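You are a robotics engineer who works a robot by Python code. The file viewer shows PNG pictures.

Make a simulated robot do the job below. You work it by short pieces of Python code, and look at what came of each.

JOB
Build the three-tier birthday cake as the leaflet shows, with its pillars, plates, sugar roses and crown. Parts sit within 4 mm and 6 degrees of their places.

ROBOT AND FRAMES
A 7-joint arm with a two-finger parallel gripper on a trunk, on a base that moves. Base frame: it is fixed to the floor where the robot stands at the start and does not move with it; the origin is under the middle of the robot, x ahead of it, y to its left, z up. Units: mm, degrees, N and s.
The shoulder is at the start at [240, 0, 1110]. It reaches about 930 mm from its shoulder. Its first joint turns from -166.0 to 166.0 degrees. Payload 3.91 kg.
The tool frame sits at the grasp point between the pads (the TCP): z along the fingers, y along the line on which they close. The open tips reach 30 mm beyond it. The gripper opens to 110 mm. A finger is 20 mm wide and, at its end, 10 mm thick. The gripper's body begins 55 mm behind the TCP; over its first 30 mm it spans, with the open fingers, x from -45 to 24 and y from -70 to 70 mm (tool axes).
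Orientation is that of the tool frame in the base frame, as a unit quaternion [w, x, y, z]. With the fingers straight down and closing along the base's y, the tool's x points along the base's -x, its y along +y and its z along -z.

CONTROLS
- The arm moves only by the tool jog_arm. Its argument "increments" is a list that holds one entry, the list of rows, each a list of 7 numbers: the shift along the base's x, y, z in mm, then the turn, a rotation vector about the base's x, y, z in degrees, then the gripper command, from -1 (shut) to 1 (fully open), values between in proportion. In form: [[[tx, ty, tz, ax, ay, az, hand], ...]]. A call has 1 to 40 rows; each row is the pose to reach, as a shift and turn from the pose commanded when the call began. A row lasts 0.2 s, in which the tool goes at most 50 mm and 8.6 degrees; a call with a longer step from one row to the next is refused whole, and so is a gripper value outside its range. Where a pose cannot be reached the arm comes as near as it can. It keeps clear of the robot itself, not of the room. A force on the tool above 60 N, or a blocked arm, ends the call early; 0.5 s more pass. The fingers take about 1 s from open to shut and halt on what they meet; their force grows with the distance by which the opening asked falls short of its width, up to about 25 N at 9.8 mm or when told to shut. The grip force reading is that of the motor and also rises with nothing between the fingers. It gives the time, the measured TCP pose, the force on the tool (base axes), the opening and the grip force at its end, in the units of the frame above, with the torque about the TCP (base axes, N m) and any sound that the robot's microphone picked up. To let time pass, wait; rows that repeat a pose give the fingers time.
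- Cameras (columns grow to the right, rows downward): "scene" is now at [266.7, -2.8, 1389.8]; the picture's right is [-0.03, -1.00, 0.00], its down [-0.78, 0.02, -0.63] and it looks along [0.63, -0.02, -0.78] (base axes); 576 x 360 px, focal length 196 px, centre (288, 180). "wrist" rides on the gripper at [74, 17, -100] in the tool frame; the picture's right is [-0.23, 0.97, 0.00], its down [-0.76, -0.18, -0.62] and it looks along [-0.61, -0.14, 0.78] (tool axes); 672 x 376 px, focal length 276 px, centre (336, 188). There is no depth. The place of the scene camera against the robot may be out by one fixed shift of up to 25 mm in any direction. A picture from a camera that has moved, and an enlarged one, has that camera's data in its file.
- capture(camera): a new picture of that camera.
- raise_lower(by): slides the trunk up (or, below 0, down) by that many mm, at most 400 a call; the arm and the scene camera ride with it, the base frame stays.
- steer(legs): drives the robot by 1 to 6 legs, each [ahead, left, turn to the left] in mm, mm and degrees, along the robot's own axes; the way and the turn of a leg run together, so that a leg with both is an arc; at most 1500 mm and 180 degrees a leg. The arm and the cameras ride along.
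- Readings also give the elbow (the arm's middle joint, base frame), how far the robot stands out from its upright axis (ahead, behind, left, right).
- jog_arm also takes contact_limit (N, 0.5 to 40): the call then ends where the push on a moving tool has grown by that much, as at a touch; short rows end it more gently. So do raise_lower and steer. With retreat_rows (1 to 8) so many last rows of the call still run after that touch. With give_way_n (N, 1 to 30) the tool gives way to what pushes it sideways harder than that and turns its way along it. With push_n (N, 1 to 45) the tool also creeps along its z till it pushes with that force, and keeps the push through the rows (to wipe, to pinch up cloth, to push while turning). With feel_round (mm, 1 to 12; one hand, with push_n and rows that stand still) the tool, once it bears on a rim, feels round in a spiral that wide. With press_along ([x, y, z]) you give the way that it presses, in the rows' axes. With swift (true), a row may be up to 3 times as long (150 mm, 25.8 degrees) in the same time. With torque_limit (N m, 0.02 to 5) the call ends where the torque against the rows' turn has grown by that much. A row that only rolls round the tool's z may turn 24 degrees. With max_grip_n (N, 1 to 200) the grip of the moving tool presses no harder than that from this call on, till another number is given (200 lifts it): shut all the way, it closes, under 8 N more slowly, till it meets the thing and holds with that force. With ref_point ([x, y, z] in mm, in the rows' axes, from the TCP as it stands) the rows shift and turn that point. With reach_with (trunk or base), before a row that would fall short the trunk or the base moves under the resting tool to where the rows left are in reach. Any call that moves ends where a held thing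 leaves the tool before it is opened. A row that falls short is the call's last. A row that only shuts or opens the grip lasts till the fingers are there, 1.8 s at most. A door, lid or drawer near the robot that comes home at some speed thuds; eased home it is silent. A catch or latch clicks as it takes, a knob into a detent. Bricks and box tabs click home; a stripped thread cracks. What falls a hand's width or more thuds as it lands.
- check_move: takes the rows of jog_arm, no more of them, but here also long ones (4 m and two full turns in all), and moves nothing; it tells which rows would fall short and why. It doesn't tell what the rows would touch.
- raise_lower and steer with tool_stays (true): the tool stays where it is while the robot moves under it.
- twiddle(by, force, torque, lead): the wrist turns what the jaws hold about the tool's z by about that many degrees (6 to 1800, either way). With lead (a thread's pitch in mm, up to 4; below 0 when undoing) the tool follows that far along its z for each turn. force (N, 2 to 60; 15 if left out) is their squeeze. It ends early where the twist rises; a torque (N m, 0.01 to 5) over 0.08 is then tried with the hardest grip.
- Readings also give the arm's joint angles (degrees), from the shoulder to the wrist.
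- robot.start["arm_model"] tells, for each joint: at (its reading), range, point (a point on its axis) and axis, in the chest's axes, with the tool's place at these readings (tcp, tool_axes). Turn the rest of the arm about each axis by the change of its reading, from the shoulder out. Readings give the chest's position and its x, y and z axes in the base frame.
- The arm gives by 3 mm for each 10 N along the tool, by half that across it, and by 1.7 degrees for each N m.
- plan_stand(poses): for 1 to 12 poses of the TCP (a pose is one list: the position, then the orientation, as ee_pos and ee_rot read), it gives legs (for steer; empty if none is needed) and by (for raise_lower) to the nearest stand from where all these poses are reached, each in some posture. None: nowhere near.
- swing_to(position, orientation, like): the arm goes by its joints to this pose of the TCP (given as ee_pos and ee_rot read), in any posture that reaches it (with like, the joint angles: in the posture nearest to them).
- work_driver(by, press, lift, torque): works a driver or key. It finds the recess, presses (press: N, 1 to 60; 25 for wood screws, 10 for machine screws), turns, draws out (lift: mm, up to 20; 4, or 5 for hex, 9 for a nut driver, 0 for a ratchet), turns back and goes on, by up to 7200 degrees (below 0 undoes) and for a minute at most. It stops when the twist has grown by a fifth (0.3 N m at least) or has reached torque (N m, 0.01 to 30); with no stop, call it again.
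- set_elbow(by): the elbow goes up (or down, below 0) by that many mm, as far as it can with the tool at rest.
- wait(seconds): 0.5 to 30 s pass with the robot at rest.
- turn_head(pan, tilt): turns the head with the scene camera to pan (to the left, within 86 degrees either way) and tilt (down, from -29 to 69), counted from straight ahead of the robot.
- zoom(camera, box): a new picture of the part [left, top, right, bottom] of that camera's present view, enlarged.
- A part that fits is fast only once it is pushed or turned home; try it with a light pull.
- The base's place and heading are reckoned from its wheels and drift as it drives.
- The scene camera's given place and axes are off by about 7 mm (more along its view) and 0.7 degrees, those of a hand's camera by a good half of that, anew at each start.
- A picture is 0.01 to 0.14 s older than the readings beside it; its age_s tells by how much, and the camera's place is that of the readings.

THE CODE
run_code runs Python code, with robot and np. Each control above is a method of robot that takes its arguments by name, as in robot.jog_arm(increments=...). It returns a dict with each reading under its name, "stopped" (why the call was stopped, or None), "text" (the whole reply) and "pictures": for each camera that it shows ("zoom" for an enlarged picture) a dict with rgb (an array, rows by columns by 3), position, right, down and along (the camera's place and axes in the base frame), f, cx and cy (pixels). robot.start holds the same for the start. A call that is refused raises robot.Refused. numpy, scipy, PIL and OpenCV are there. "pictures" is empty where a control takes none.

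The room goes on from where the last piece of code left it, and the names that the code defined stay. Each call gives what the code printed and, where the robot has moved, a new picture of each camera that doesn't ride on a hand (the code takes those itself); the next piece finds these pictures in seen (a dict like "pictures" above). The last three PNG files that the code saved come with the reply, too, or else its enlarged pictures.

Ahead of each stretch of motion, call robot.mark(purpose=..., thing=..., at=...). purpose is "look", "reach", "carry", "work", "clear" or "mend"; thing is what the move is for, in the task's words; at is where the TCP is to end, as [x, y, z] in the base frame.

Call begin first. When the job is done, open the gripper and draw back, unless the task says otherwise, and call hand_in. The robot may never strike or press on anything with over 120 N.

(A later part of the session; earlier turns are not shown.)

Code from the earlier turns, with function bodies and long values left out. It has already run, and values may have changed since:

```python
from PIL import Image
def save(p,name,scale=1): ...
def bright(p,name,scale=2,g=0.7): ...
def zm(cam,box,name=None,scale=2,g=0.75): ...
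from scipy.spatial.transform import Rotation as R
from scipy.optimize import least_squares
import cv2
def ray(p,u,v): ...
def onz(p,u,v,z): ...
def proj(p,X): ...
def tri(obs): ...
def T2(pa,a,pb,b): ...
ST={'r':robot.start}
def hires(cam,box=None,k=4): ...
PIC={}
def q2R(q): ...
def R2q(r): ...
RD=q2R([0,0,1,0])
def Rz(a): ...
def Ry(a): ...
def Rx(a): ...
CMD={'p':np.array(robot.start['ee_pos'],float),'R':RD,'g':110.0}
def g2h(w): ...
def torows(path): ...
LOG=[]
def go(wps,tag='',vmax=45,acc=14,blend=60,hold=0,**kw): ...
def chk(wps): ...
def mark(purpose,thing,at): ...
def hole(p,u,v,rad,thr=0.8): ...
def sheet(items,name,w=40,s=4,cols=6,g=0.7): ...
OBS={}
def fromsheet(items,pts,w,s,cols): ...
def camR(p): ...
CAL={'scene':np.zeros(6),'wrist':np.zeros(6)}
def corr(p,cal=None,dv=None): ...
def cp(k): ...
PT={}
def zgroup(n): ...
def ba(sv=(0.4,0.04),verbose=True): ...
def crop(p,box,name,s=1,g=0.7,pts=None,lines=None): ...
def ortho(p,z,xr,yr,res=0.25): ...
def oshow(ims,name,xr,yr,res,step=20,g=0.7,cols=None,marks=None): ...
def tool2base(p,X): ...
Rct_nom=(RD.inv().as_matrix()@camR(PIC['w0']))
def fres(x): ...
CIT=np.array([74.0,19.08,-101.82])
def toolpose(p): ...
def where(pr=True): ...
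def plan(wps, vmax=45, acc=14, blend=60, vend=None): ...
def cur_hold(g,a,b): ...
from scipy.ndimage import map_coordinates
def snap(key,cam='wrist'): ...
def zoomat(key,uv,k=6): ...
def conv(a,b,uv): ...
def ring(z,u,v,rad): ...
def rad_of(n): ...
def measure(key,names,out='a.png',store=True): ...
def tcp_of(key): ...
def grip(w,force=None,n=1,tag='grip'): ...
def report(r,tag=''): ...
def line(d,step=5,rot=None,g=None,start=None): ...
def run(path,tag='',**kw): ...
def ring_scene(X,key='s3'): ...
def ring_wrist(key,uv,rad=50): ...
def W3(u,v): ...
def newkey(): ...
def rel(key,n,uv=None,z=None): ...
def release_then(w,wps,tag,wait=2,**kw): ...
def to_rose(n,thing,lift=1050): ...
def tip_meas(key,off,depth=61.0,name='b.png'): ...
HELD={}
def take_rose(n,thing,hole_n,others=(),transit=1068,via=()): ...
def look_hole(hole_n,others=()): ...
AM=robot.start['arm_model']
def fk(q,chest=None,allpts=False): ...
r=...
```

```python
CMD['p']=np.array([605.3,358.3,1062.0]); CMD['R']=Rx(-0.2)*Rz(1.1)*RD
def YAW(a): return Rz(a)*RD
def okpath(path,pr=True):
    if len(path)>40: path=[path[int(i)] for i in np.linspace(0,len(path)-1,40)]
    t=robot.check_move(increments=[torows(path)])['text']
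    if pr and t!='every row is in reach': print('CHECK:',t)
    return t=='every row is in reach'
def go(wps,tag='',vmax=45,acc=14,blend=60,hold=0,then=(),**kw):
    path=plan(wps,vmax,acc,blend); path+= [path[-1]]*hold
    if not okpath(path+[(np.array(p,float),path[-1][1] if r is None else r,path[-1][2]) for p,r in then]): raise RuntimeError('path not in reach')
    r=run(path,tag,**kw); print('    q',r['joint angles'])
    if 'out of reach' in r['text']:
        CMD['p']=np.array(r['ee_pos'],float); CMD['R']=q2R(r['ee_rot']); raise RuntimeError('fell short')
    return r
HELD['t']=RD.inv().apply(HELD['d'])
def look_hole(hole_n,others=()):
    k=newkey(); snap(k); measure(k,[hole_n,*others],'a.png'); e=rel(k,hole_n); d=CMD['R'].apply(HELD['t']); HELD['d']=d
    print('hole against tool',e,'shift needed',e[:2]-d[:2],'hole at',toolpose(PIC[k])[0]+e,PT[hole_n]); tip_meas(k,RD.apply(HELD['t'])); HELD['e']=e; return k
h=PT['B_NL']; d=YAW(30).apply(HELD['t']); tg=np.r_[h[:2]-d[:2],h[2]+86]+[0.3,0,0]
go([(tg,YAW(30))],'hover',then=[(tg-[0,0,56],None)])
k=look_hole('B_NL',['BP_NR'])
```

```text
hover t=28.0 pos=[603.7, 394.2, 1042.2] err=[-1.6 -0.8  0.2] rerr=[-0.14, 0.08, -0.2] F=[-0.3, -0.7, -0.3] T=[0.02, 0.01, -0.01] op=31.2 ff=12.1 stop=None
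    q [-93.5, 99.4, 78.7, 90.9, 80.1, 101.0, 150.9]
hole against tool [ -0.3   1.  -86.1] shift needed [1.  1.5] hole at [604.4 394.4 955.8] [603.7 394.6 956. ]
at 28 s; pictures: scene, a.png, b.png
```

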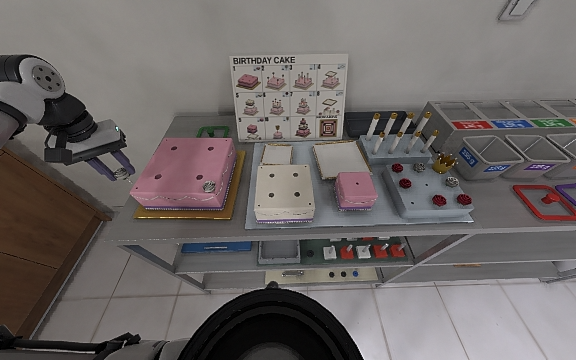

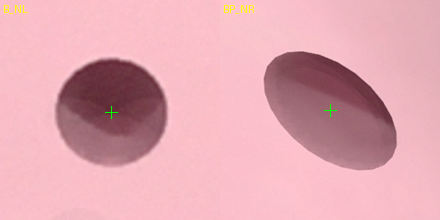

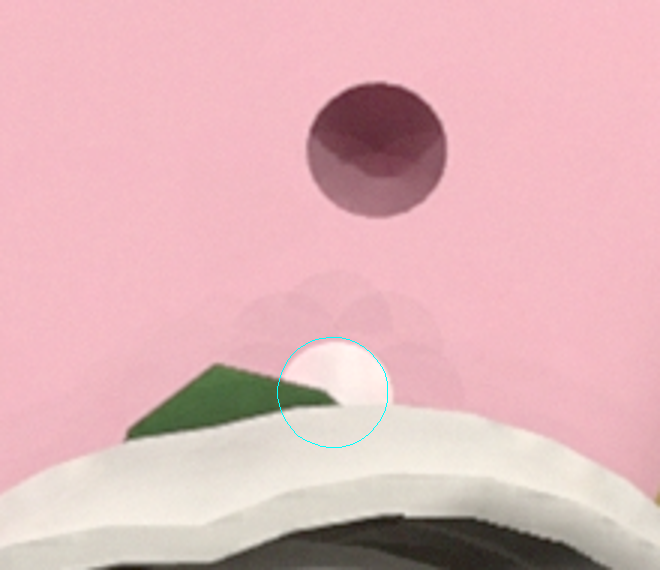

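```python
def insert(seat,extra=2.0,lim=4,first=12,step=5):
    e=HELD['e']; s=e[:2]-HELD['d'][:2]; D=-e[2]-seat+extra; z0=ST['r']['ee_pos'][2]
    path=line([s[0],s[1],-first],step); path+=line([0,0,-(D-first)],step,start=path[-1][0])
    r=run(path,'insert',contact_limit=lim); print('went down',round(z0-r['ee_pos'][2],1),'of expected',round(D-extra,1)); return z0-r['ee_pos'][2]-(D-extra)
insert(33)
snap('i1'); z=zoomat('i1',(334,150),3); bright(z,'a.png',1.2)
```

```text
insert t=31.2 pos=[606.1, 395.8, 989.1] err=[-0.2 -0.7  0. ] rerr=[-0.25, 0.05, -0.2] F=[0.6, -0.3, 0.4] T=[-0.01, -0.01, 0.02] op=31.2 ff=11.7 stop=stopped in row 12: the force on the tool changed by as much as was asked; t
went down 53.1 of expected 53.1
at 31 s; pictures: scene, a.png
```

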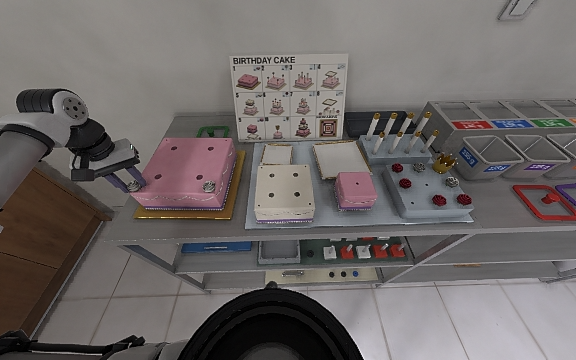

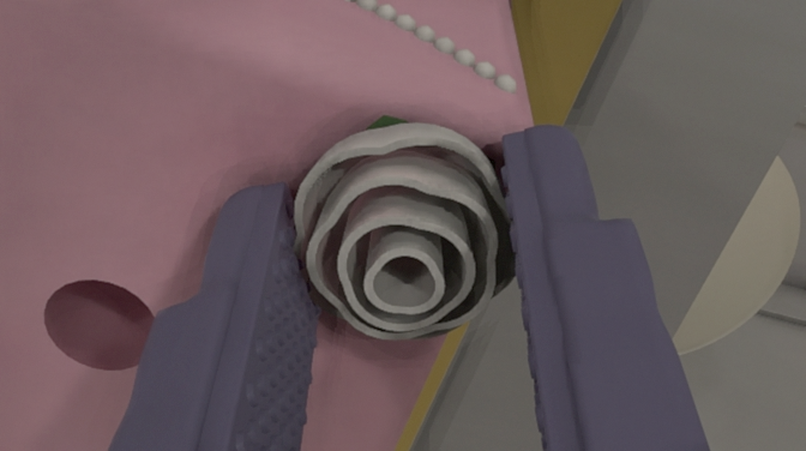

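```python
PIC['s6']=hires('scene',[420,100,564,190],4); bright(PIC['s6'],'a.png',2)
crop(PIC['w1'],(0,700,1000,1128),'b.png',1.3)
```

```text
at 31 s; pictures: a.png, b.png
```

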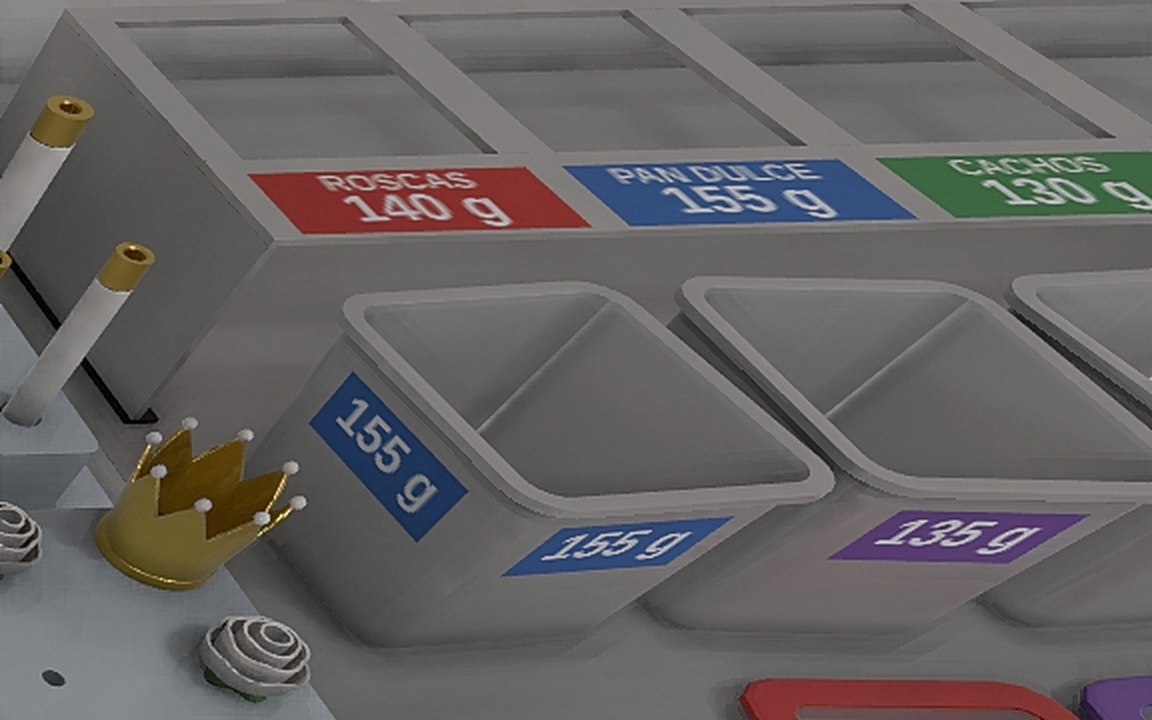

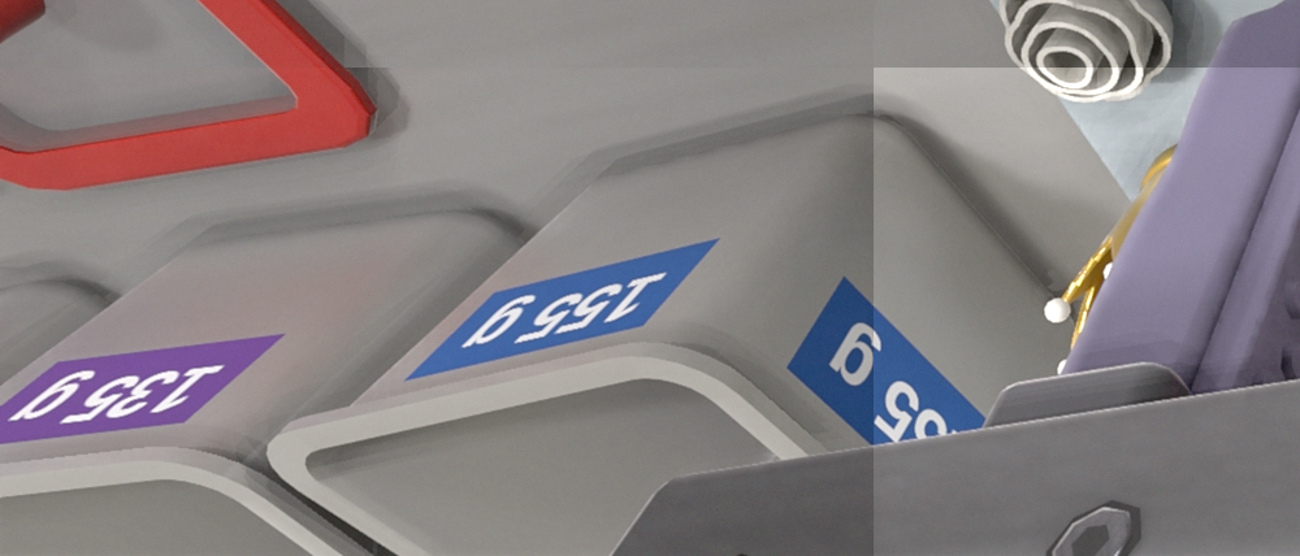

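```python
s6=cp('s6'); w1=cp('w1')
def t2(a,b): return tri([(s6,a[0]/2,a[1]/2),(w1,b[0]/1.3,700+b[1]/1.3)])
print(t2((502,576),(719,239)),t2((467,491),(788,368)),t2((545,510),(680,358)))
print('rack foot',onz(s6,128/2,418/2,863)); B=onz(s6,128/2,418/2,863); o,d=ray(s6,275/2,242/2); k=((B[:2]-o[:2])@d[:2])/(d[:2]@d[:2]); print(o+k*d)
print('bin far-left rim',onz(s6,348/2,305/2,990))
for uv in((154,438),(190,424),(246,435),(291,467),(298,502),(262,518),(203,505),(159,471)): print(onz(s6,uv[0]/2,uv[1]/2,956),end=' ')
```

```text
(array([ 665.9, -632.2,  916.1]), [0.11, 0.11]) (array([ 691.7, -618.7,  937.5]), [0.02, 0.02]) (array([ 617.2, -542. , 1009.1]), [0.93, 0.93])
rack foot [ 813.4 -589.2  863. ]
[ 811.7 -590.8  966.4]
bin far-left rim [ 742.1 -564.6  990. ]
[ 706.3 -491.2  956. ] [ 713.6 -509.1  956. ] [ 706.9 -527.5  956. ] [ 689.1 -535.1  956. ] [ 670.9 -527.5  956. ] [ 663.3 -509.6  956. ] [ 670.5 -491.4  956. ] [ 688.6 -484.1  956. ]
at 31 s; pictures: none, as the robot has not moved
```

```python
def to_rose(n,thing,lift=1052,via=(),w=52,yaw=0,over=1040):
    tg=np.r_[PT[n][:2],PT[n][2]+10.4]+[-0.6,-0.4,-0.2]; p0=CMD['p'].copy()
    mark('clear',thing,np.r_[p0[:2],lift])
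    grip(w,tag='open')
    mark('reach',thing,tg)
    go([(np.r_[p0[:2],lift],),*via,(np.r_[tg[:2],over],YAW(yaw)),(tg,)],'to '+n,blend=55)
    k=newkey(); snap(k); measure(k,[n],None); d=rel(k,n); print('rose against tool',d); return k,d
def take_rose(n,thing,hole_n,others=(),transit=1068,via=(),yaw=0):
    r=grip(0,12); k=newkey(); snap(k); m=measure(k,[n],None,store=False); d=rel(k,n,m[n]); print('held at',d); HELD['t']=CMD['R'].inv().apply(d)
    if not 29<r['opening']<35: raise RuntimeError('bad grip')
    d=YAW(yaw).apply(HELD['t']); h=PT[hole_n]; tg=np.r_[h[:2]-d[:2],h[2]+86]+[0.6,0,0.3]; p0=CMD['p'].copy()
    mark('carry',thing,np.r_[tg[:2],h[2]+33])
    last=via[-1][0] if via else p0
    dirv=np.r_[tg[:2]-np.array(last)[:2],0]; dirv/=np.linalg.norm(dirv)
    go([(p0+[0,0,55],),(np.r_[p0[:2],p0[2]+115]+[0,25,0],),*via,(np.r_[tg[:2],transit]-dirv*40,YAW(yaw)),(tg,)],'carry',blend=45,then=[(tg-[0,0,56],None)])
    return look_hole(hole_n,others)
k,d=to_rose('rMR','white sugar rose')
if abs(d[1])<1.5 and abs(d[0])<3: k=take_rose('rMR','white sugar rose','B_FR',['BP_FL','BP_NR','BP_NL'],yaw=10,via=[((690,-200,1072),)])
```

```text
open t=31.9 pos=[606.1, 395.8, 989.1] err=[-0.2 -0.7  0. ] rerr=[-0.25, 0.05, -0.2] F=[-0.8, 1.0, -0.1] T=[0.01, 0.01, -0.01] op=51.8 ff=0.1 stop=None
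    mean force: [-0.18, -0.19, 0.44]
to rMR t=37.8 pos=[622.8, -507.8, 944.5] err=[-1.2 -0.2 -1.2] rerr=[0.0, 0.11, 0.34] F=[0.5, 0.3, 0.4] T=[-0.01, -0.04, -0.01] op=51.8 ff=0.0 stop=None
    q [19.5, 99.5, 97.2, 67.3, 78.3, 87.1, 93.9]
rose against tool [  0.4   1.3 -10.1]
grip t=39.8 pos=[622.4, -507.7, 945.5] err=[-1.6 -0.1 -0.2] rerr=[0.0, 0.11, -0.23] F=[-0.1, 0.1, -0.2] T=[-0.06, 0.0, 0.02] op=31.3 ff=12.4 stop=None
    mean force: [-0.03, -0.2, 0.2]
held at [  0.8   0.2 -11.1]
carry t=44.6 pos=[794.3, 184.0, 1041.3] err=[-1.9  0.1 -1. ] rerr=[0.07, 0.47, -0.02] F=[1.0, -0.3, -0.3] T=[-0.02, -0.02, 0.03] op=31.3 ff=11.5 stop=None
    q [-58.4, 102.0, 83.2, 78.5, 79.5, 99.3, 148.5]
hole against tool [  1.8   1.3 -86.6] shift needed [1.1 0.9] hole at [798.3 183.7 957.2] [796.3 184.3 956. ]
at 45 s; pictures: scene, a.png, b.png
```

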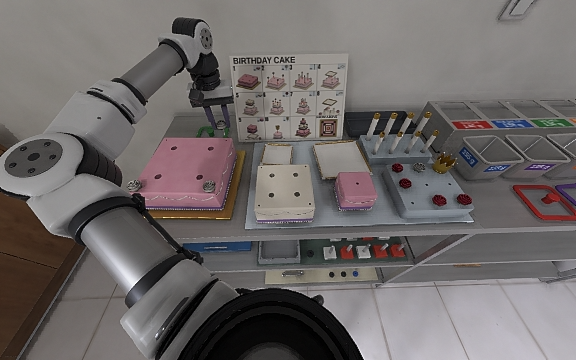

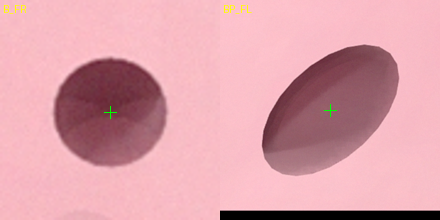

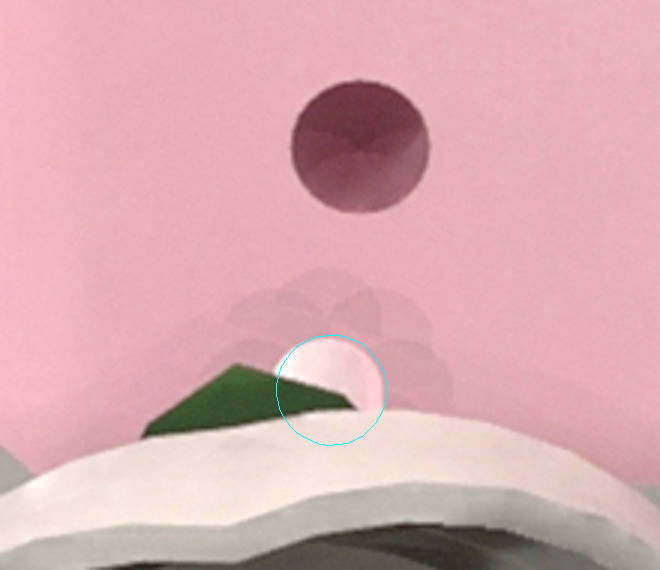

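```python
e=insert(33)
if abs(e)<2:
    k,d=to_rose('rFM','white sugar rose',via=[((700,-200,1055),)],w=48)
    if abs(d[1])<1.6 and abs(d[0])<3: k=take_rose('rFM','white sugar rose','B_FL',['BP_FL','BP_FR'],yaw=42,via=[((700,0,1072),YAW(18))])
```

```text
insert t=47.8 pos=[796.5, 183.3, 989.6] err=[-0.8 -1.6  0. ] rerr=[0.21, 0.25, -0.02] F=[-0.1, 0.1, 0.7] T=[0.03, 0.0, -0.01] op=31.3 ff=12.5 stop=stopped in row 12: the force on the tool changed by as much as was asked; t
went down 51.7 of expected 53.6
open t=48.6 pos=[796.5, 183.3, 989.5] err=[-0.8 -1.6 -0.1] rerr=[0.21, 0.25, -0.02] F=[-0.3, 0.6, 0.6] T=[0.01, -0.02, 0.02] op=48.1 ff=0.1 stop=None
    mean force: [0.08, -0.13, -0.04]
to rFM t=53.3 pos=[684.9, -439.0, 946.8] err=[-0.2 -2.1  1. ] rerr=[0.23, 0.0, 0.0] F=[0.2, 0.1, -0.3] T=[0.0, -0.03, -0.04] op=48.1 ff=0.1 stop=None
    q [9.1, 98.5, 94.9, 71.1, 80.3, 88.3, 100.3]
rose against tool [  0.8   1.2 -10.8]
grip t=54.9 pos=[684.9, -439.0, 946.6] err=[-0.2 -2.1  0.8] rerr=[0.11, 0.0, 0.0] F=[-0.3, 0.2, 0.9] T=[0.0, -0.02, -0.02] op=31.7 ff=12.1 stop=None
    mean force: [0.13, 0.13, -0.09]
held at [  0.7   0.3 -10.5]
carry t=60.4 pos=[805.2, 384.3, 1044.1] err=[-0.  -0.6  1.8] rerr=[-0.08, 0.21, -0.16] F=[0.0, 0.2, -1.2] T=[0.01, 0.0, 0.01] op=31.7 ff=11.9 stop=None
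    q [-55.3, 101.2, 86.5, 41.4, 85.0, 100.9, 151.2]
hole against tool [  0.9   2.6 -87.2] shift needed [0.6 1.9] hole at [805.6 385.  955.1] [804.9 385.6 956. ]
at 60 s; pictures: scene, a.png, b.png
```

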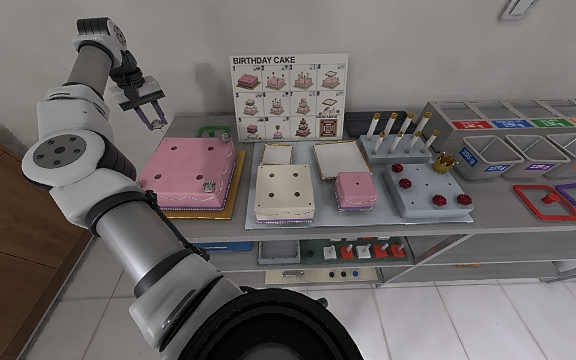

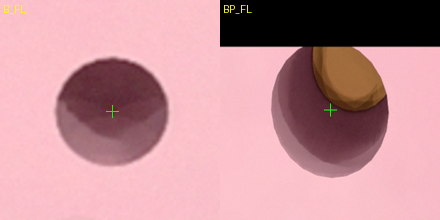

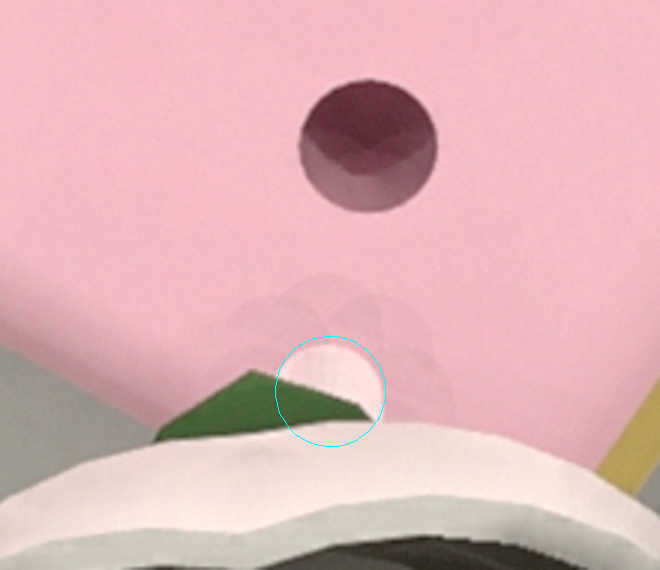

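```python
e=insert(33)
def to_pillar(n,thing,lift,via=(),w=38,down=2,yaw=0,wopen=None,over=62):
    tg=PT[n]+[0,0.5,-down]; p0=CMD['p'].copy()
    mark('clear',thing,np.r_[p0[:2],lift])
    grip(wopen or w,tag='open')
    mark('reach',thing,tg)
    go([(np.r_[p0[:2],lift],),*via,(tg+[0,0,over],YAW(yaw),w),(tg,)],'to '+n,blend=45)
    k=newkey(); snap(k); return k
if abs(e)<2.5:
    k=to_pillar('PB1','thick pillar',1060,via=[((800,0,1075),YAW(18))],wopen=48)
    z=zoomat(k,proj(corr(PIC[k]),PT['PB1']),3); bright(z,'a.png',1.5)
```

```text
insert t=63.6 pos=[805.4, 386.9, 989.9] err=[-0.4  0.1  0. ] rerr=[-0.12, 0.32, -0.16] F=[0.3, -0.6, 1.2] T=[0.01, -0.01, 0.01] op=31.7 ff=12.2 stop=stopped in row 12: the force on the tool changed by as much as was asked; t
went down 54.2 of expected 54.2
open t=64.3 pos=[805.4, 386.8, 989.8] err=[-0.4 -0.  -0.1] rerr=[-0.12, 0.32, -0.16] F=[0.2, 0.2, -0.2] T=[-0.02, -0.02, -0.02] op=47.7 ff=0.0 stop=None
    mean force: [-0.17, -0.09, 0.11]
to PB1 t=69.3 pos=[850.0, -327.3, 1004.7] err=[-1.8 -1.5  0.4] rerr=[-0.11, 0.23, -0.23] F=[-0.2, 0.5, 1.3] T=[-0.03, 0.01, 0.02] op=38.7 ff=0.1 stop=None
    q [8.0, 99.3, 90.9, 39.8, 83.2, 96.6, 132.1]
at 69 s; pictures: scene, a.png
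```

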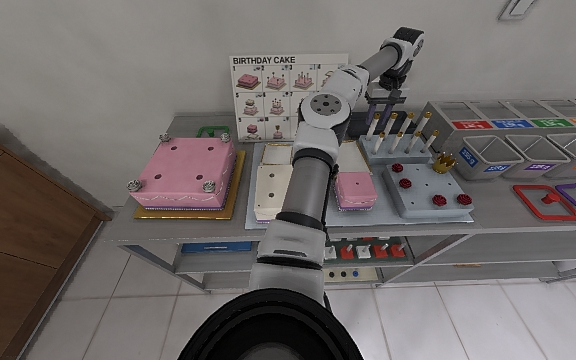

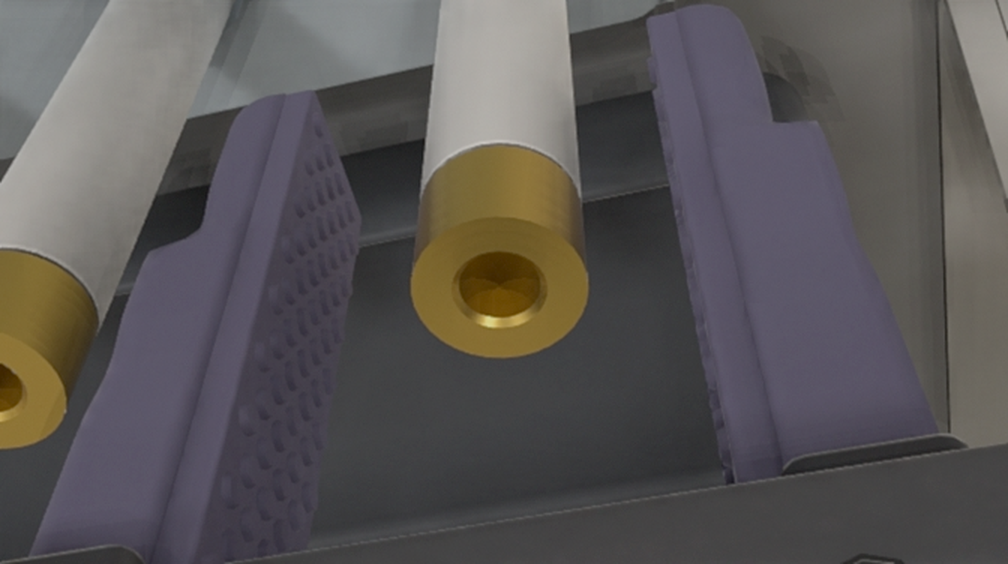

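```python
def fitcirc(P,r=None):
    c=P.mean(0); 
    f=lambda x:np.linalg.norm(P-x[:2],axis=1)-(x[2] if r is None else r)
    s=least_squares(f,[*c,8],loss='soft_l1',f_scale=0.1); return s.x,np.std(s.fun)
def pillar_top(key,X,zt=None,out=None):
    """centre of a gold pillar top near X seen from the wrist; returns place against the tool, radius, raw pixel"""
    q=corr(PIC[key]); t=toolpose(PIC[key])[0]; zz=(X[2] if zt is None else zt)+(t[2]-PIC[key]['ee_pos'][2])/2
    uv=proj(q,X); z=zoomat(key,uv,4); u=conv(q,z,uv)
    a=z['rgb'].astype(float); g=cv2.GaussianBlur((a[...,0]-a[...,2])/(a.sum(2)+30),(0,0),1.0); m=(g>0.11).astype('uint8')
    cs,_=cv2.findContours(m,cv2.RETR_EXTERNAL,cv2.CHAIN_APPROX_NONE); c=max(cs,key=lambda c:cv2.pointPolygonTest(c,(float(u[0]),float(u[1])),True))[:,0,:]+0.5
    P=np.array([onz(q,*conv(z,q,p),zz)[:2] for p in c]); dr=X[:2]-q['position'][:2]; dr/=np.linalg.norm(dr); cen=P[np.argmax(P@dr)]-dr*8
    for it in range(3):
        keep=(P-cen)@dr>-0.5; x,sd=fitcirc(P[keep]); cen=x[:2]
    Xc=np.r_[cen,zz]
    if out: crop(z,(u[0]-130,u[1]-150,u[0]+130,u[1]+110),out,2,pts=[conv(q,z,proj(q,Xc))],lines=[c[keep][np.argsort(c[keep][:,0])]])
    return Xc-t,x[2],sd,proj(q,Xc)
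print(pillar_top(k,PT['PB1'],out='a.png'))
print(pillar_top(k,PT['PB2']),PT['PB2']-PT['PB1'])
PIC['wp1']=hires('wrist',[0,0,672,282],4); bright(PIC['wp1'],'b.png',0.55)
```

```text
(array([1.2, 0.6, 1.1]), np.float64(9.132027583925085), np.float64(0.03806522062788189), array([336. , 183.5]))
(array([  1.5, -58. ,   1.1]), np.float64(9.139557220492577), np.float64(0.04524630209505144), array([220.8, 205.5])) [  0.5 -57.7   0. ]
at 69 s; pictures: a.png, b.png
```

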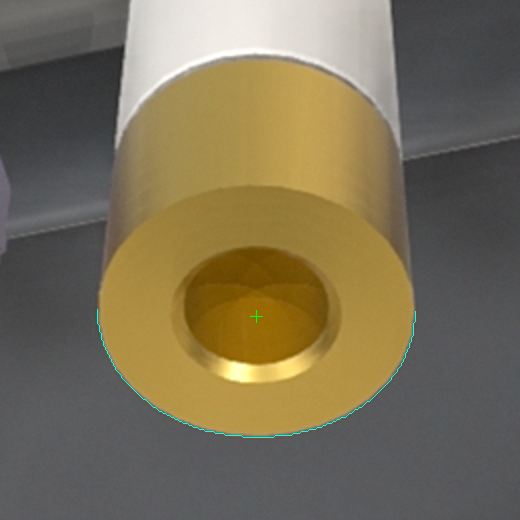

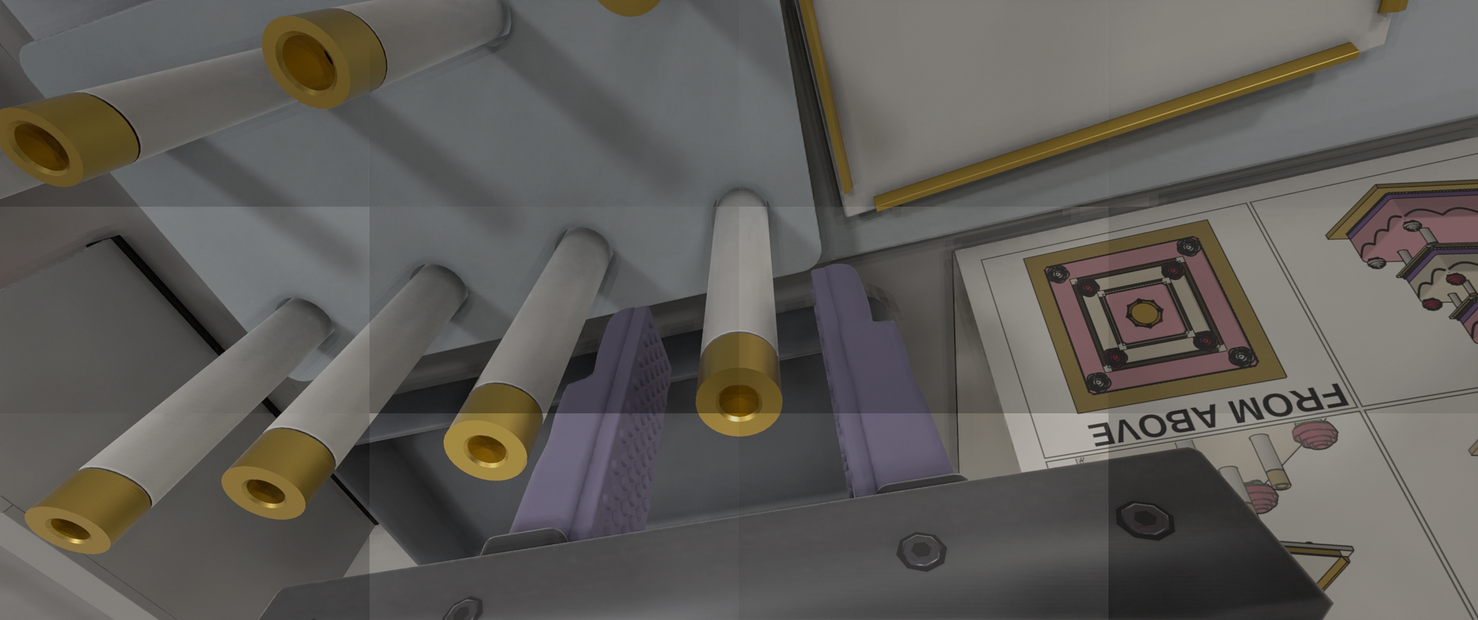

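```python
PIC['zp1']=hires('wrist',[360,60,472,122],6); PIC['zp2']=hires('wrist',[560,0,672,62],6)
im=Image.new('RGB',(1344,1504)); im.paste(crop(PIC['zp1'],(0,0,672,376),None,2),(0,0)); im.paste(crop(PIC['zp2'],(0,0,672,376),None,2),(0,752)); im.save('a.png')
z=zm('wrist',[560,75,672,160]); Image.fromarray(z['rgb']).rotate(180).resize((1344,752),Image.LANCZOS).save('b.png')
z=zm('wrist',[455,95,600,195]); Image.fromarray(z['rgb']).rotate(180).resize((1344,752),Image.LANCZOS).save('c.png')
```

```text
at 69 s; pictures: a.png, b.png, c.png
```

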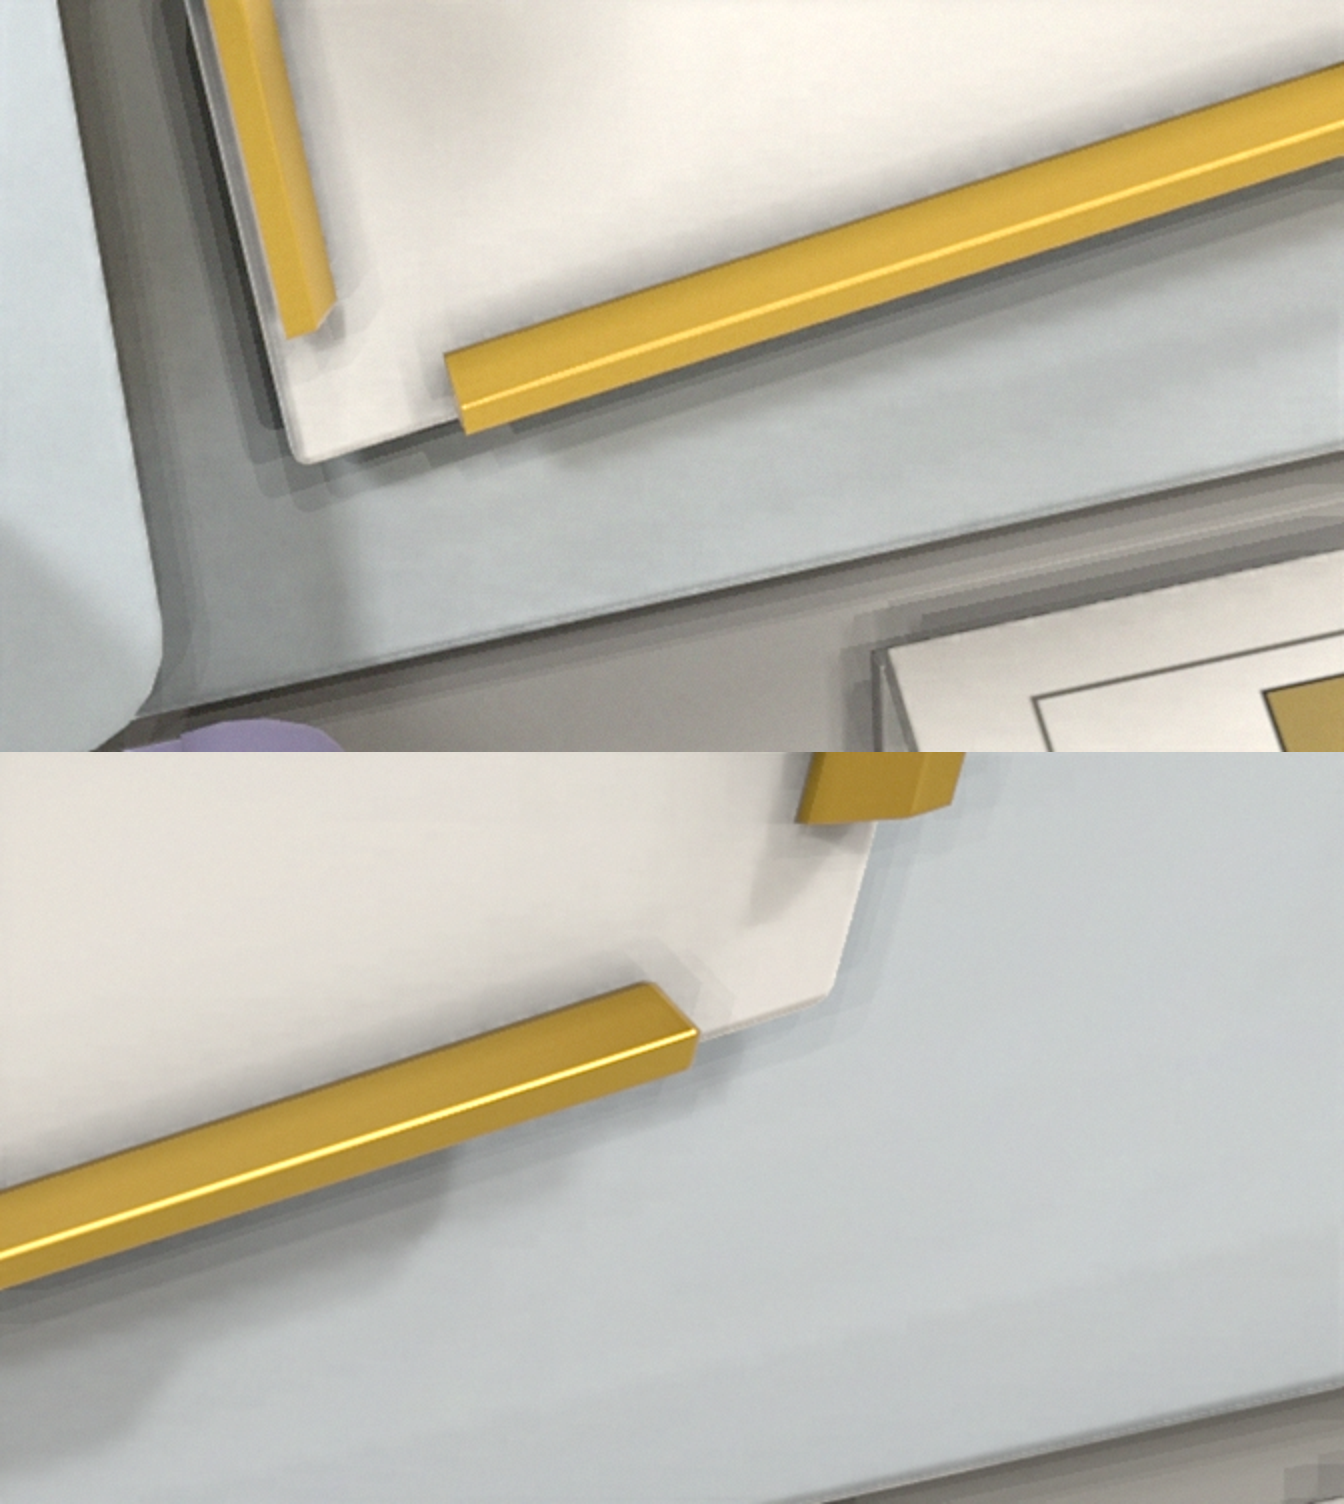

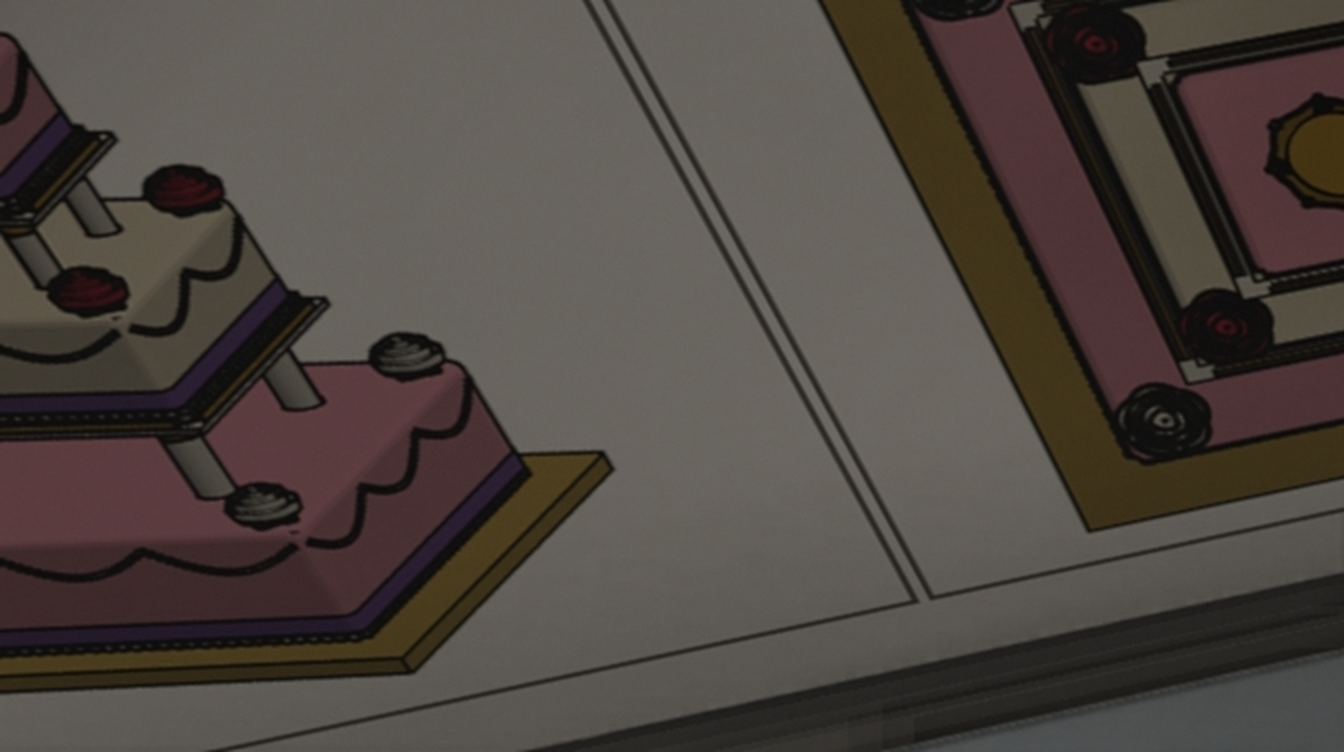

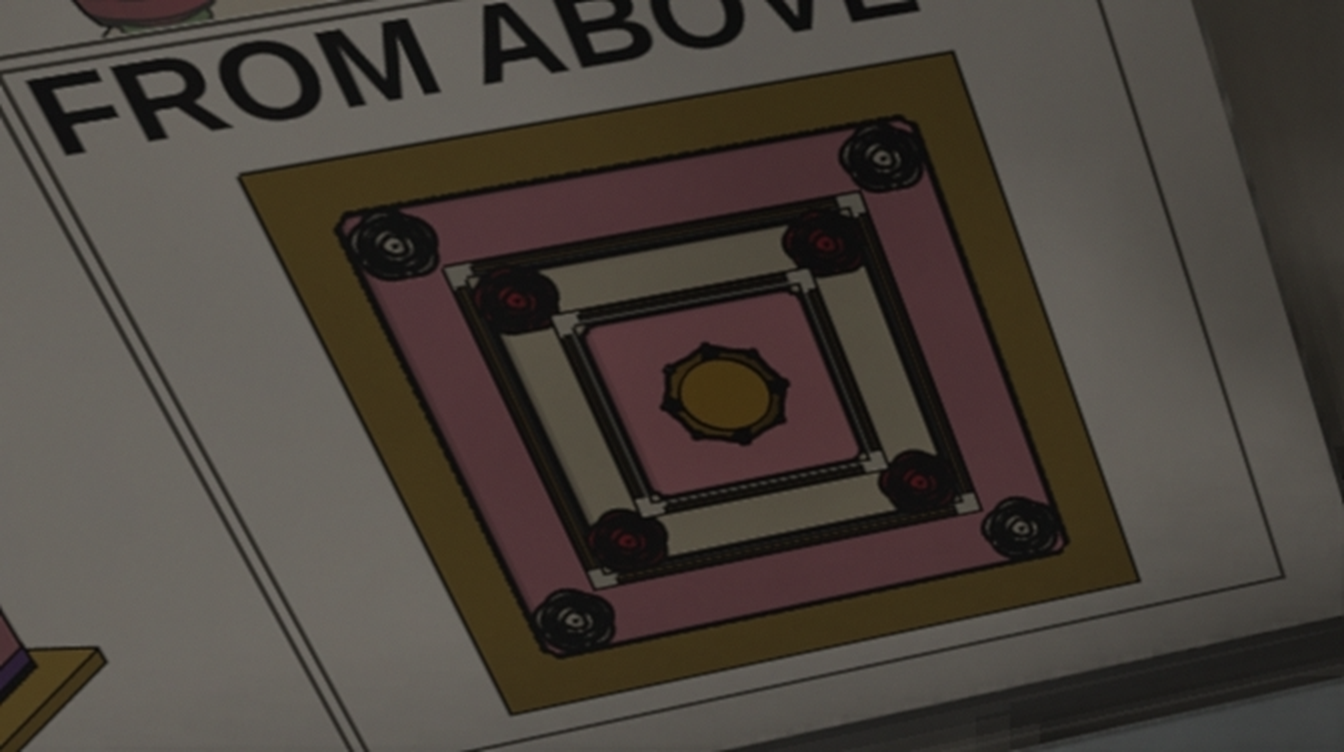

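```python
for kk in [x for x in OBS if x[1]=='BP_FL' and x[0]!='s1']: del OBS[kk]
for n in ('PM1','PM2','PM3','PM4'): OBS.pop(('s4',n),None)
ba(sv=(0.7,0.1),verbose=False)
for n in PT:
    if n.startswith(('BP','B_')): print(n,PT[n])
def pillar_rel(key,n,r0):
    d,r,sd,uv=pillar_top(key,PT[n]); c=-CMD['R'].apply(-CIT); # camera against the tool
    return c+(d-c)*r0/r,r,sd
def take_pillar(n,thing,hole_n,r0,L,yaw,via=(),clear=22,transit=1150,force=15):
    r=grip(0,force); k=newkey(); snap(k); d,rr,sd=pillar_rel(k,n,r0); print('top held at',d,round(rr,2),round(sd,2)); HELD['top']=CMD['R'].inv().apply(d)
    if not 2*r0-4<r['opening']<2*r0+1: raise RuntimeError('bad grip')
    Rt=toolpose(PIC[k])[1]; HELD['axis']=Rt.inv().apply([0,0,-1]); HELD['L']=L
    HELD['t']=HELD['top']+L*HELD['axis']
    d=YAW(yaw).apply(HELD['t']); h=PT[hole_n]; tg=np.r_[h[:2]-d[:2],h[2]-d[2]+clear]+[1.5,0.5,0]; p0=CMD['p'].copy()
    mark('carry',thing,np.r_[tg[:2],h[2]+55])
    last=via[-1][0] if via else p0
    dirv=np.r_[tg[:2]-np.array(last)[:2],0]; dirv/=np.linalg.norm(dirv)
    go([(p0+[0,0,70],),(np.r_[p0[:2],transit],),*via,(np.r_[tg[:2],transit]-dirv*30,YAW(yaw)),(tg,)],'carry',blend=45,then=[(np.r_[tg[:2],h[2]+45],None)])
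    k=newkey(); snap(k); return k
k=take_pillar('PB1','thick pillar','BP_FL',9.0,140,35,via=[((790,-60,1150),YAW(12))])
PIC['h1']=hires('wrist',[168,0,504,188],4); bright(PIC['h1'],'a.png',1)
```

```text
scene [10.49, -6.8, 7.07, -0.16, -0.42, 0.09] wrist [1.63, 0.57, -1.79, 0.04, -0.44, -0.11] sd [0.56, 0.57, 0.58, 0.11, 0.08, 0.07]
rms 0.3205034952859522 bad {}
BP_FL [763.4 346.4 955.7]
BP_FR [757.9 226.7 955.7]
BP_NL [643.7 352.  955.7]
BP_NR [638.4 232.  955.7]
B_FL [806.  385.4 955.7]
B_FR [798.1 184.  955.7]
B_NL [604.8 394.8 955.7]
B_NR [595.8 193.  955.7]
grip t=70.9 pos=[850.0, -327.2, 1004.7] err=[-1.8 -1.4  0.4] rerr=[-0.11, 0.23, -0.23] F=[0.3, 0.0, 0.4] T=[0.04, 0.02, 0.0] op=17.8 ff=14.9 stop=None
    mean force: [0.02, 0.2, 0.03]
top held at [ 5.7 -1.5 -4.1] 8.55 0.17
CHECK: would fall short: row 4 (row 4: the arm is stretched; short by 10.0 mm and 0.0 degrees; another posture of the arm reaches the last pose; with reach_with the robot looks for a place from which the rows are in reach)
Traceback (most recent call last):
  File "code36", line 21, in <module>
    k=take_pillar('PB1','thick pillar','BP_FL',9.0,140,35,via=[((790,-60,1150),YAW(12))])
  File "code36", line 19, in take_pillar
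    go([(p0+[0,0,70],),(np.r_[p0[:2],transit],),*via,(np.r_[tg[:2],transit]-dirv*30,YAW(yaw)),(tg,)],'carry',blend=45,then=[(np.r_[tg[:2],h[2]+45],None)])
    ~~^^^^^^^^^^^^^^^^^^^^^^^^^^^^^^^^^^^^^^^^^^^^^^^^^^^^^^^^^^^^^^^^^^^^^^^^^^^^^^^^^^^^^^^^^^^^^^^^^^^^^^^^^^^^^^^^^^^^^^^^^^^^^^^^^^^^^^^^^^^^^^^^^^^^
  File "code27", line 11, in go
    if not okpath(path+[(np.array(p,float),path[-1][1] if r is None else r,path[-1][2]) for p,r in then]): raise RuntimeError('path not in reach')
                                                                                                           ^^^^^^^^^^^^^^^^^^^^^^^^^^^^^^^^^^^^^^^
RuntimeError: path not in reach
at 71 s; pictures: scene, 224_zoom.png
```

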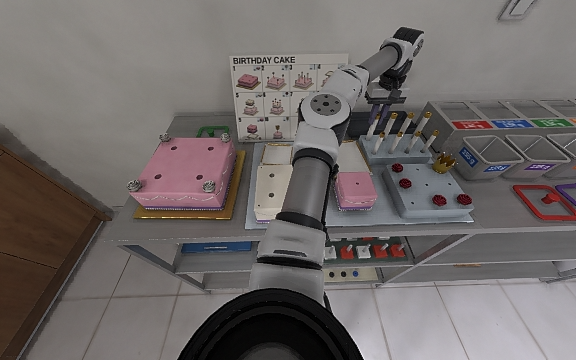

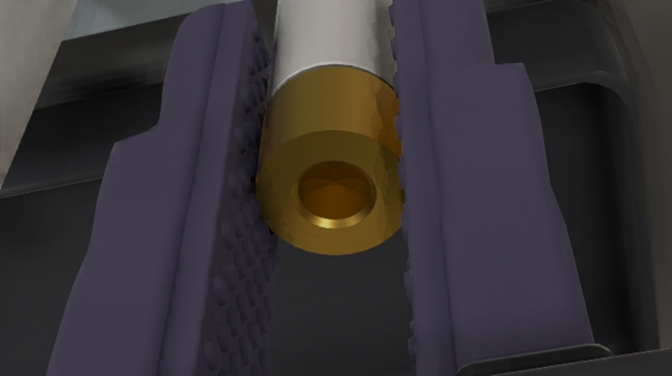

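```python
print(np.linalg.norm(np.array(AM['point'][3])-AM['point'][1]),np.linalg.norm(np.array(AM['point'][5])-AM['point'][3]))
def pillar_pre(key,n,r0):
    d,rr,sd=pillar_rel(key,n,r0); Rt=toolpose(PIC[key])[1]; t=Rt.inv().apply(d); print('top against tool',d,round(rr,2),round(sd,2))
    HELD['top']=np.array([t[0],0.0,t[2]]); HELD['axis']=Rt.inv().apply([0,0,-1]); return d
def carry_pillar(thing,hole_n,L,yaw,via,clear=22,transit=1150,bias=(1.2,0.5,0),seat=55):
    HELD['L']=L; HELD['t']=HELD['top']+L*HELD['axis']
    d=YAW(yaw).apply(HELD['t']); h=PT[hole_n]; tg=np.r_[h[:2]-d[:2],h[2]-d[2]+clear]+bias; p0=CMD['p'].copy()
    mark('carry',thing,np.r_[tg[:2],h[2]+seat])
    dirv=np.r_[tg[:2]-np.array(via[-1][0])[:2],0]; dirv/=np.linalg.norm(dirv)
    go([(p0+[0,0,72],),*via,(np.r_[tg[:2],transit]-dirv*25,YAW(yaw)),(tg,)],'carry',blend=30,then=[(np.r_[tg[:2],h[2]+seat-10],None)])
    k=newkey(); snap(k); return k
d,rr,sd=(np.array([1.2,0.6,1.1]),9.13,0); c=CMD['R'].apply(CIT); d=c+(d-c)*9.05/9.13; print(d)
Rt=toolpose(PIC['wp1'])[1]; t=Rt.inv().apply(d); HELD['top']=np.array([t[0],0,t[2]]); HELD['axis']=Rt.inv().apply([0,0,-1]); print(HELD)
k=carry_pillar('thick pillar','BP_FL',140,35,via=[((820,-220,1115),),((780,0,1150),YAW(14))])
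PIC['h1']=hires('wrist',[168,0,504,188],4); bright(PIC['h1'],'a.png',1)
```

```text
361.7054741084243 361.7413578788027
[0.5 0.8 2. ]
{'d': array([  0.3,   0.7, -10.5]), 'e': array([  0.9,   2.6, -87.2]), 't': array([ -6.3,  -1.5, 144.1]), 'top': array([-0.5,  0. , -2. ]), 'axis': array([-0.,  0.,  1.]), 'L': 140}
carry t=75.5 pos=[764.7, 345.5, 1115.4] err=[ 1.  -0.8 -0.3] rerr=[0.22, 0.43, -0.2] F=[-0.5, 0.7, 0.1] T=[0.01, 0.0, -0.02] op=17.8 ff=14.7 stop=None
    q [-63.6, 105.5, 79.1, 58.4, 82.3, 107.5, 147.9]
at 76 s; pictures: scene, a.png
```

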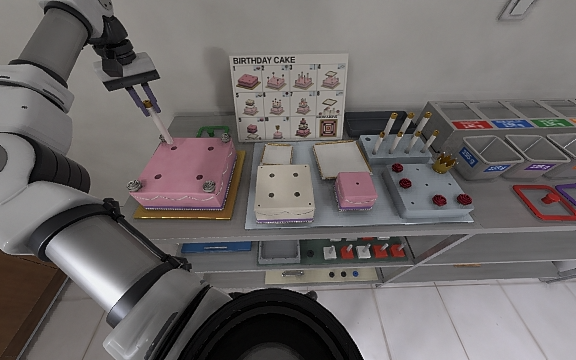

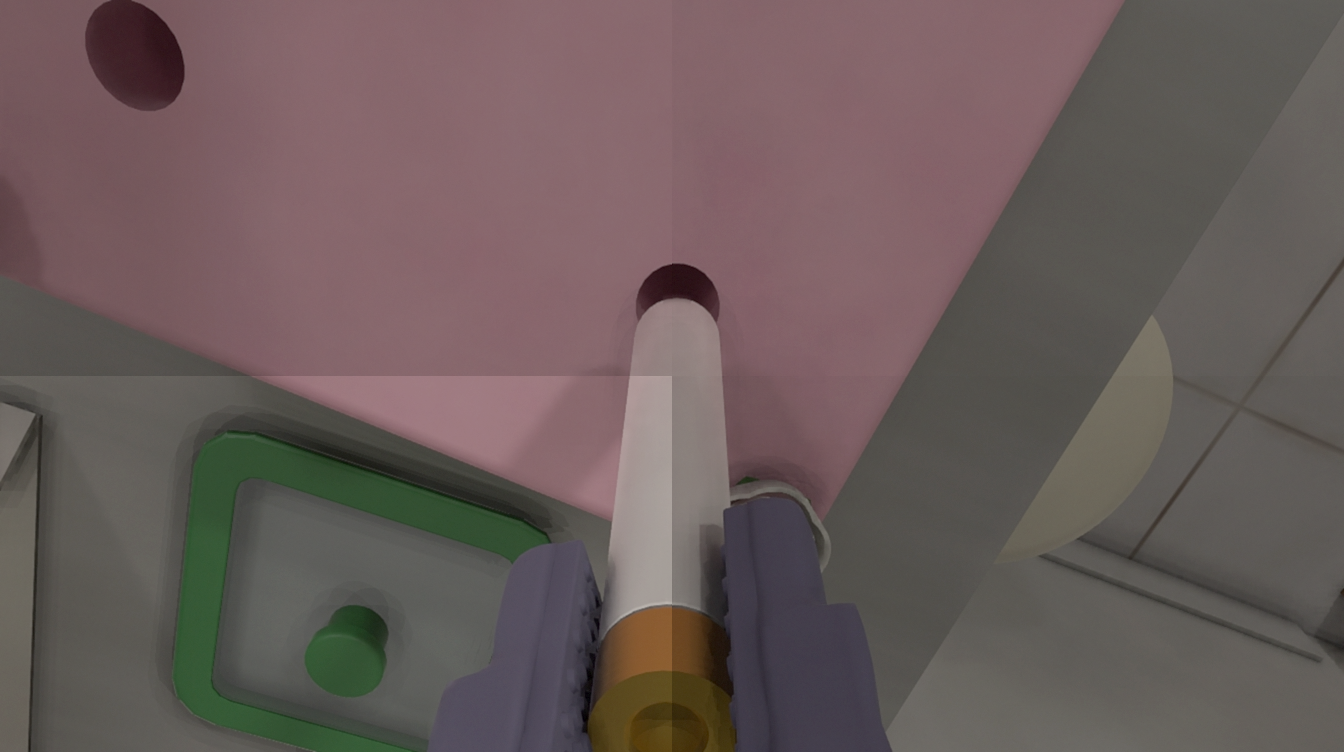

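```python
def circ(C,r,n=48):
    t=np.linspace(0,2*np.pi,n); return np.array(C)+np.c_[r*np.cos(t),r*np.sin(t),0*t]
def hole_arc(key,n,r0):
    """fit the near arc of a partly hidden hole; returns centre in the view's own frame"""
    q=corr(PIC[key]); t=toolpose(PIC[key])[0]; zz=PT[n][2]+(t[2]-PIC[key]['ee_pos'][2])/2
    X=np.r_[PT[n][:2],zz]; uv=proj(q,X); z=zoomat(key,uv,6); a=cv2.GaussianBlur(z['rgb'].astype(float).mean(2),(0,0),0.8)
    dr=q['position'][:2]-X[:2]; a0=np.arctan2(dr[1],dr[0]); cen=X.copy()
    for it in range(2):
        P=[]
        for an in a0+np.radians(np.linspace(-85,85,45)):
            rs=np.linspace(r0-3.5,r0+3.5,141); pts=cen+np.c_[rs*np.cos(an),rs*np.sin(an),0*rs]
            u=np.array([conv(q,z,w) for w in proj(q,pts)]); pr=map_coordinates(a,[u[:,1]-.5,u[:,0]-.5],order=1); g=np.gradient(pr); i=np.argmax(g)
            P.append(pts[i,:2])
        x,sd=fitcirc(np.array(P)); cen[:2]=x[:2]
    return cen,x[2],sd,z,q
cen,rr,sd,z,q=hole_arc(k,'BP_FL',10.2); t,Rt=toolpose(PIC[k]); foot=t+Rt.apply(HELD['t']); print(cen,rr,sd,foot,cen-foot)
u=conv(q,z,proj(q,cen)); c1=crop(z,(u[0]-100,u[1]-90,u[0]+100,u[1]+110),None,3,lines=[[conv(q,z,w) for w in proj(q,circ(cen,rr))],[conv(q,z,w) for w in proj(q,circ(foot,9))]])
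snap('sx','scene'); qs=corr(PIC['sx']); zs=zoomat('sx',proj(qs,cen+[0,0,15])); u=conv(qs,zs,proj(qs,cen+[0,0,15]))
c2=crop(zs,(u[0]-50,u[1]-50,u[0]+50,u[1]+50),None,6,lines=[[conv(qs,zs,w) for w in proj(qs,circ(cen,rr))],[conv(qs,zs,w) for w in proj(qs,circ(foot,9))]])
im=Image.new('RGB',(1200,600)); im.paste(c1,(0,0)); im.paste(c2,(600,0)); im.save('a.png'); print(PIC['sx']['position'],ST['r']['chest position'])
```

```text
[763.7 347.8 956.1] 9.656795284854402 0.036134734549611046 [763.5 347.  978.2] [  0.2   0.8 -22.1]
[ 266.8   -2.7 1386.6] [140.6, -0.5, 1106.7]
at 76 s; pictures: a.png
```

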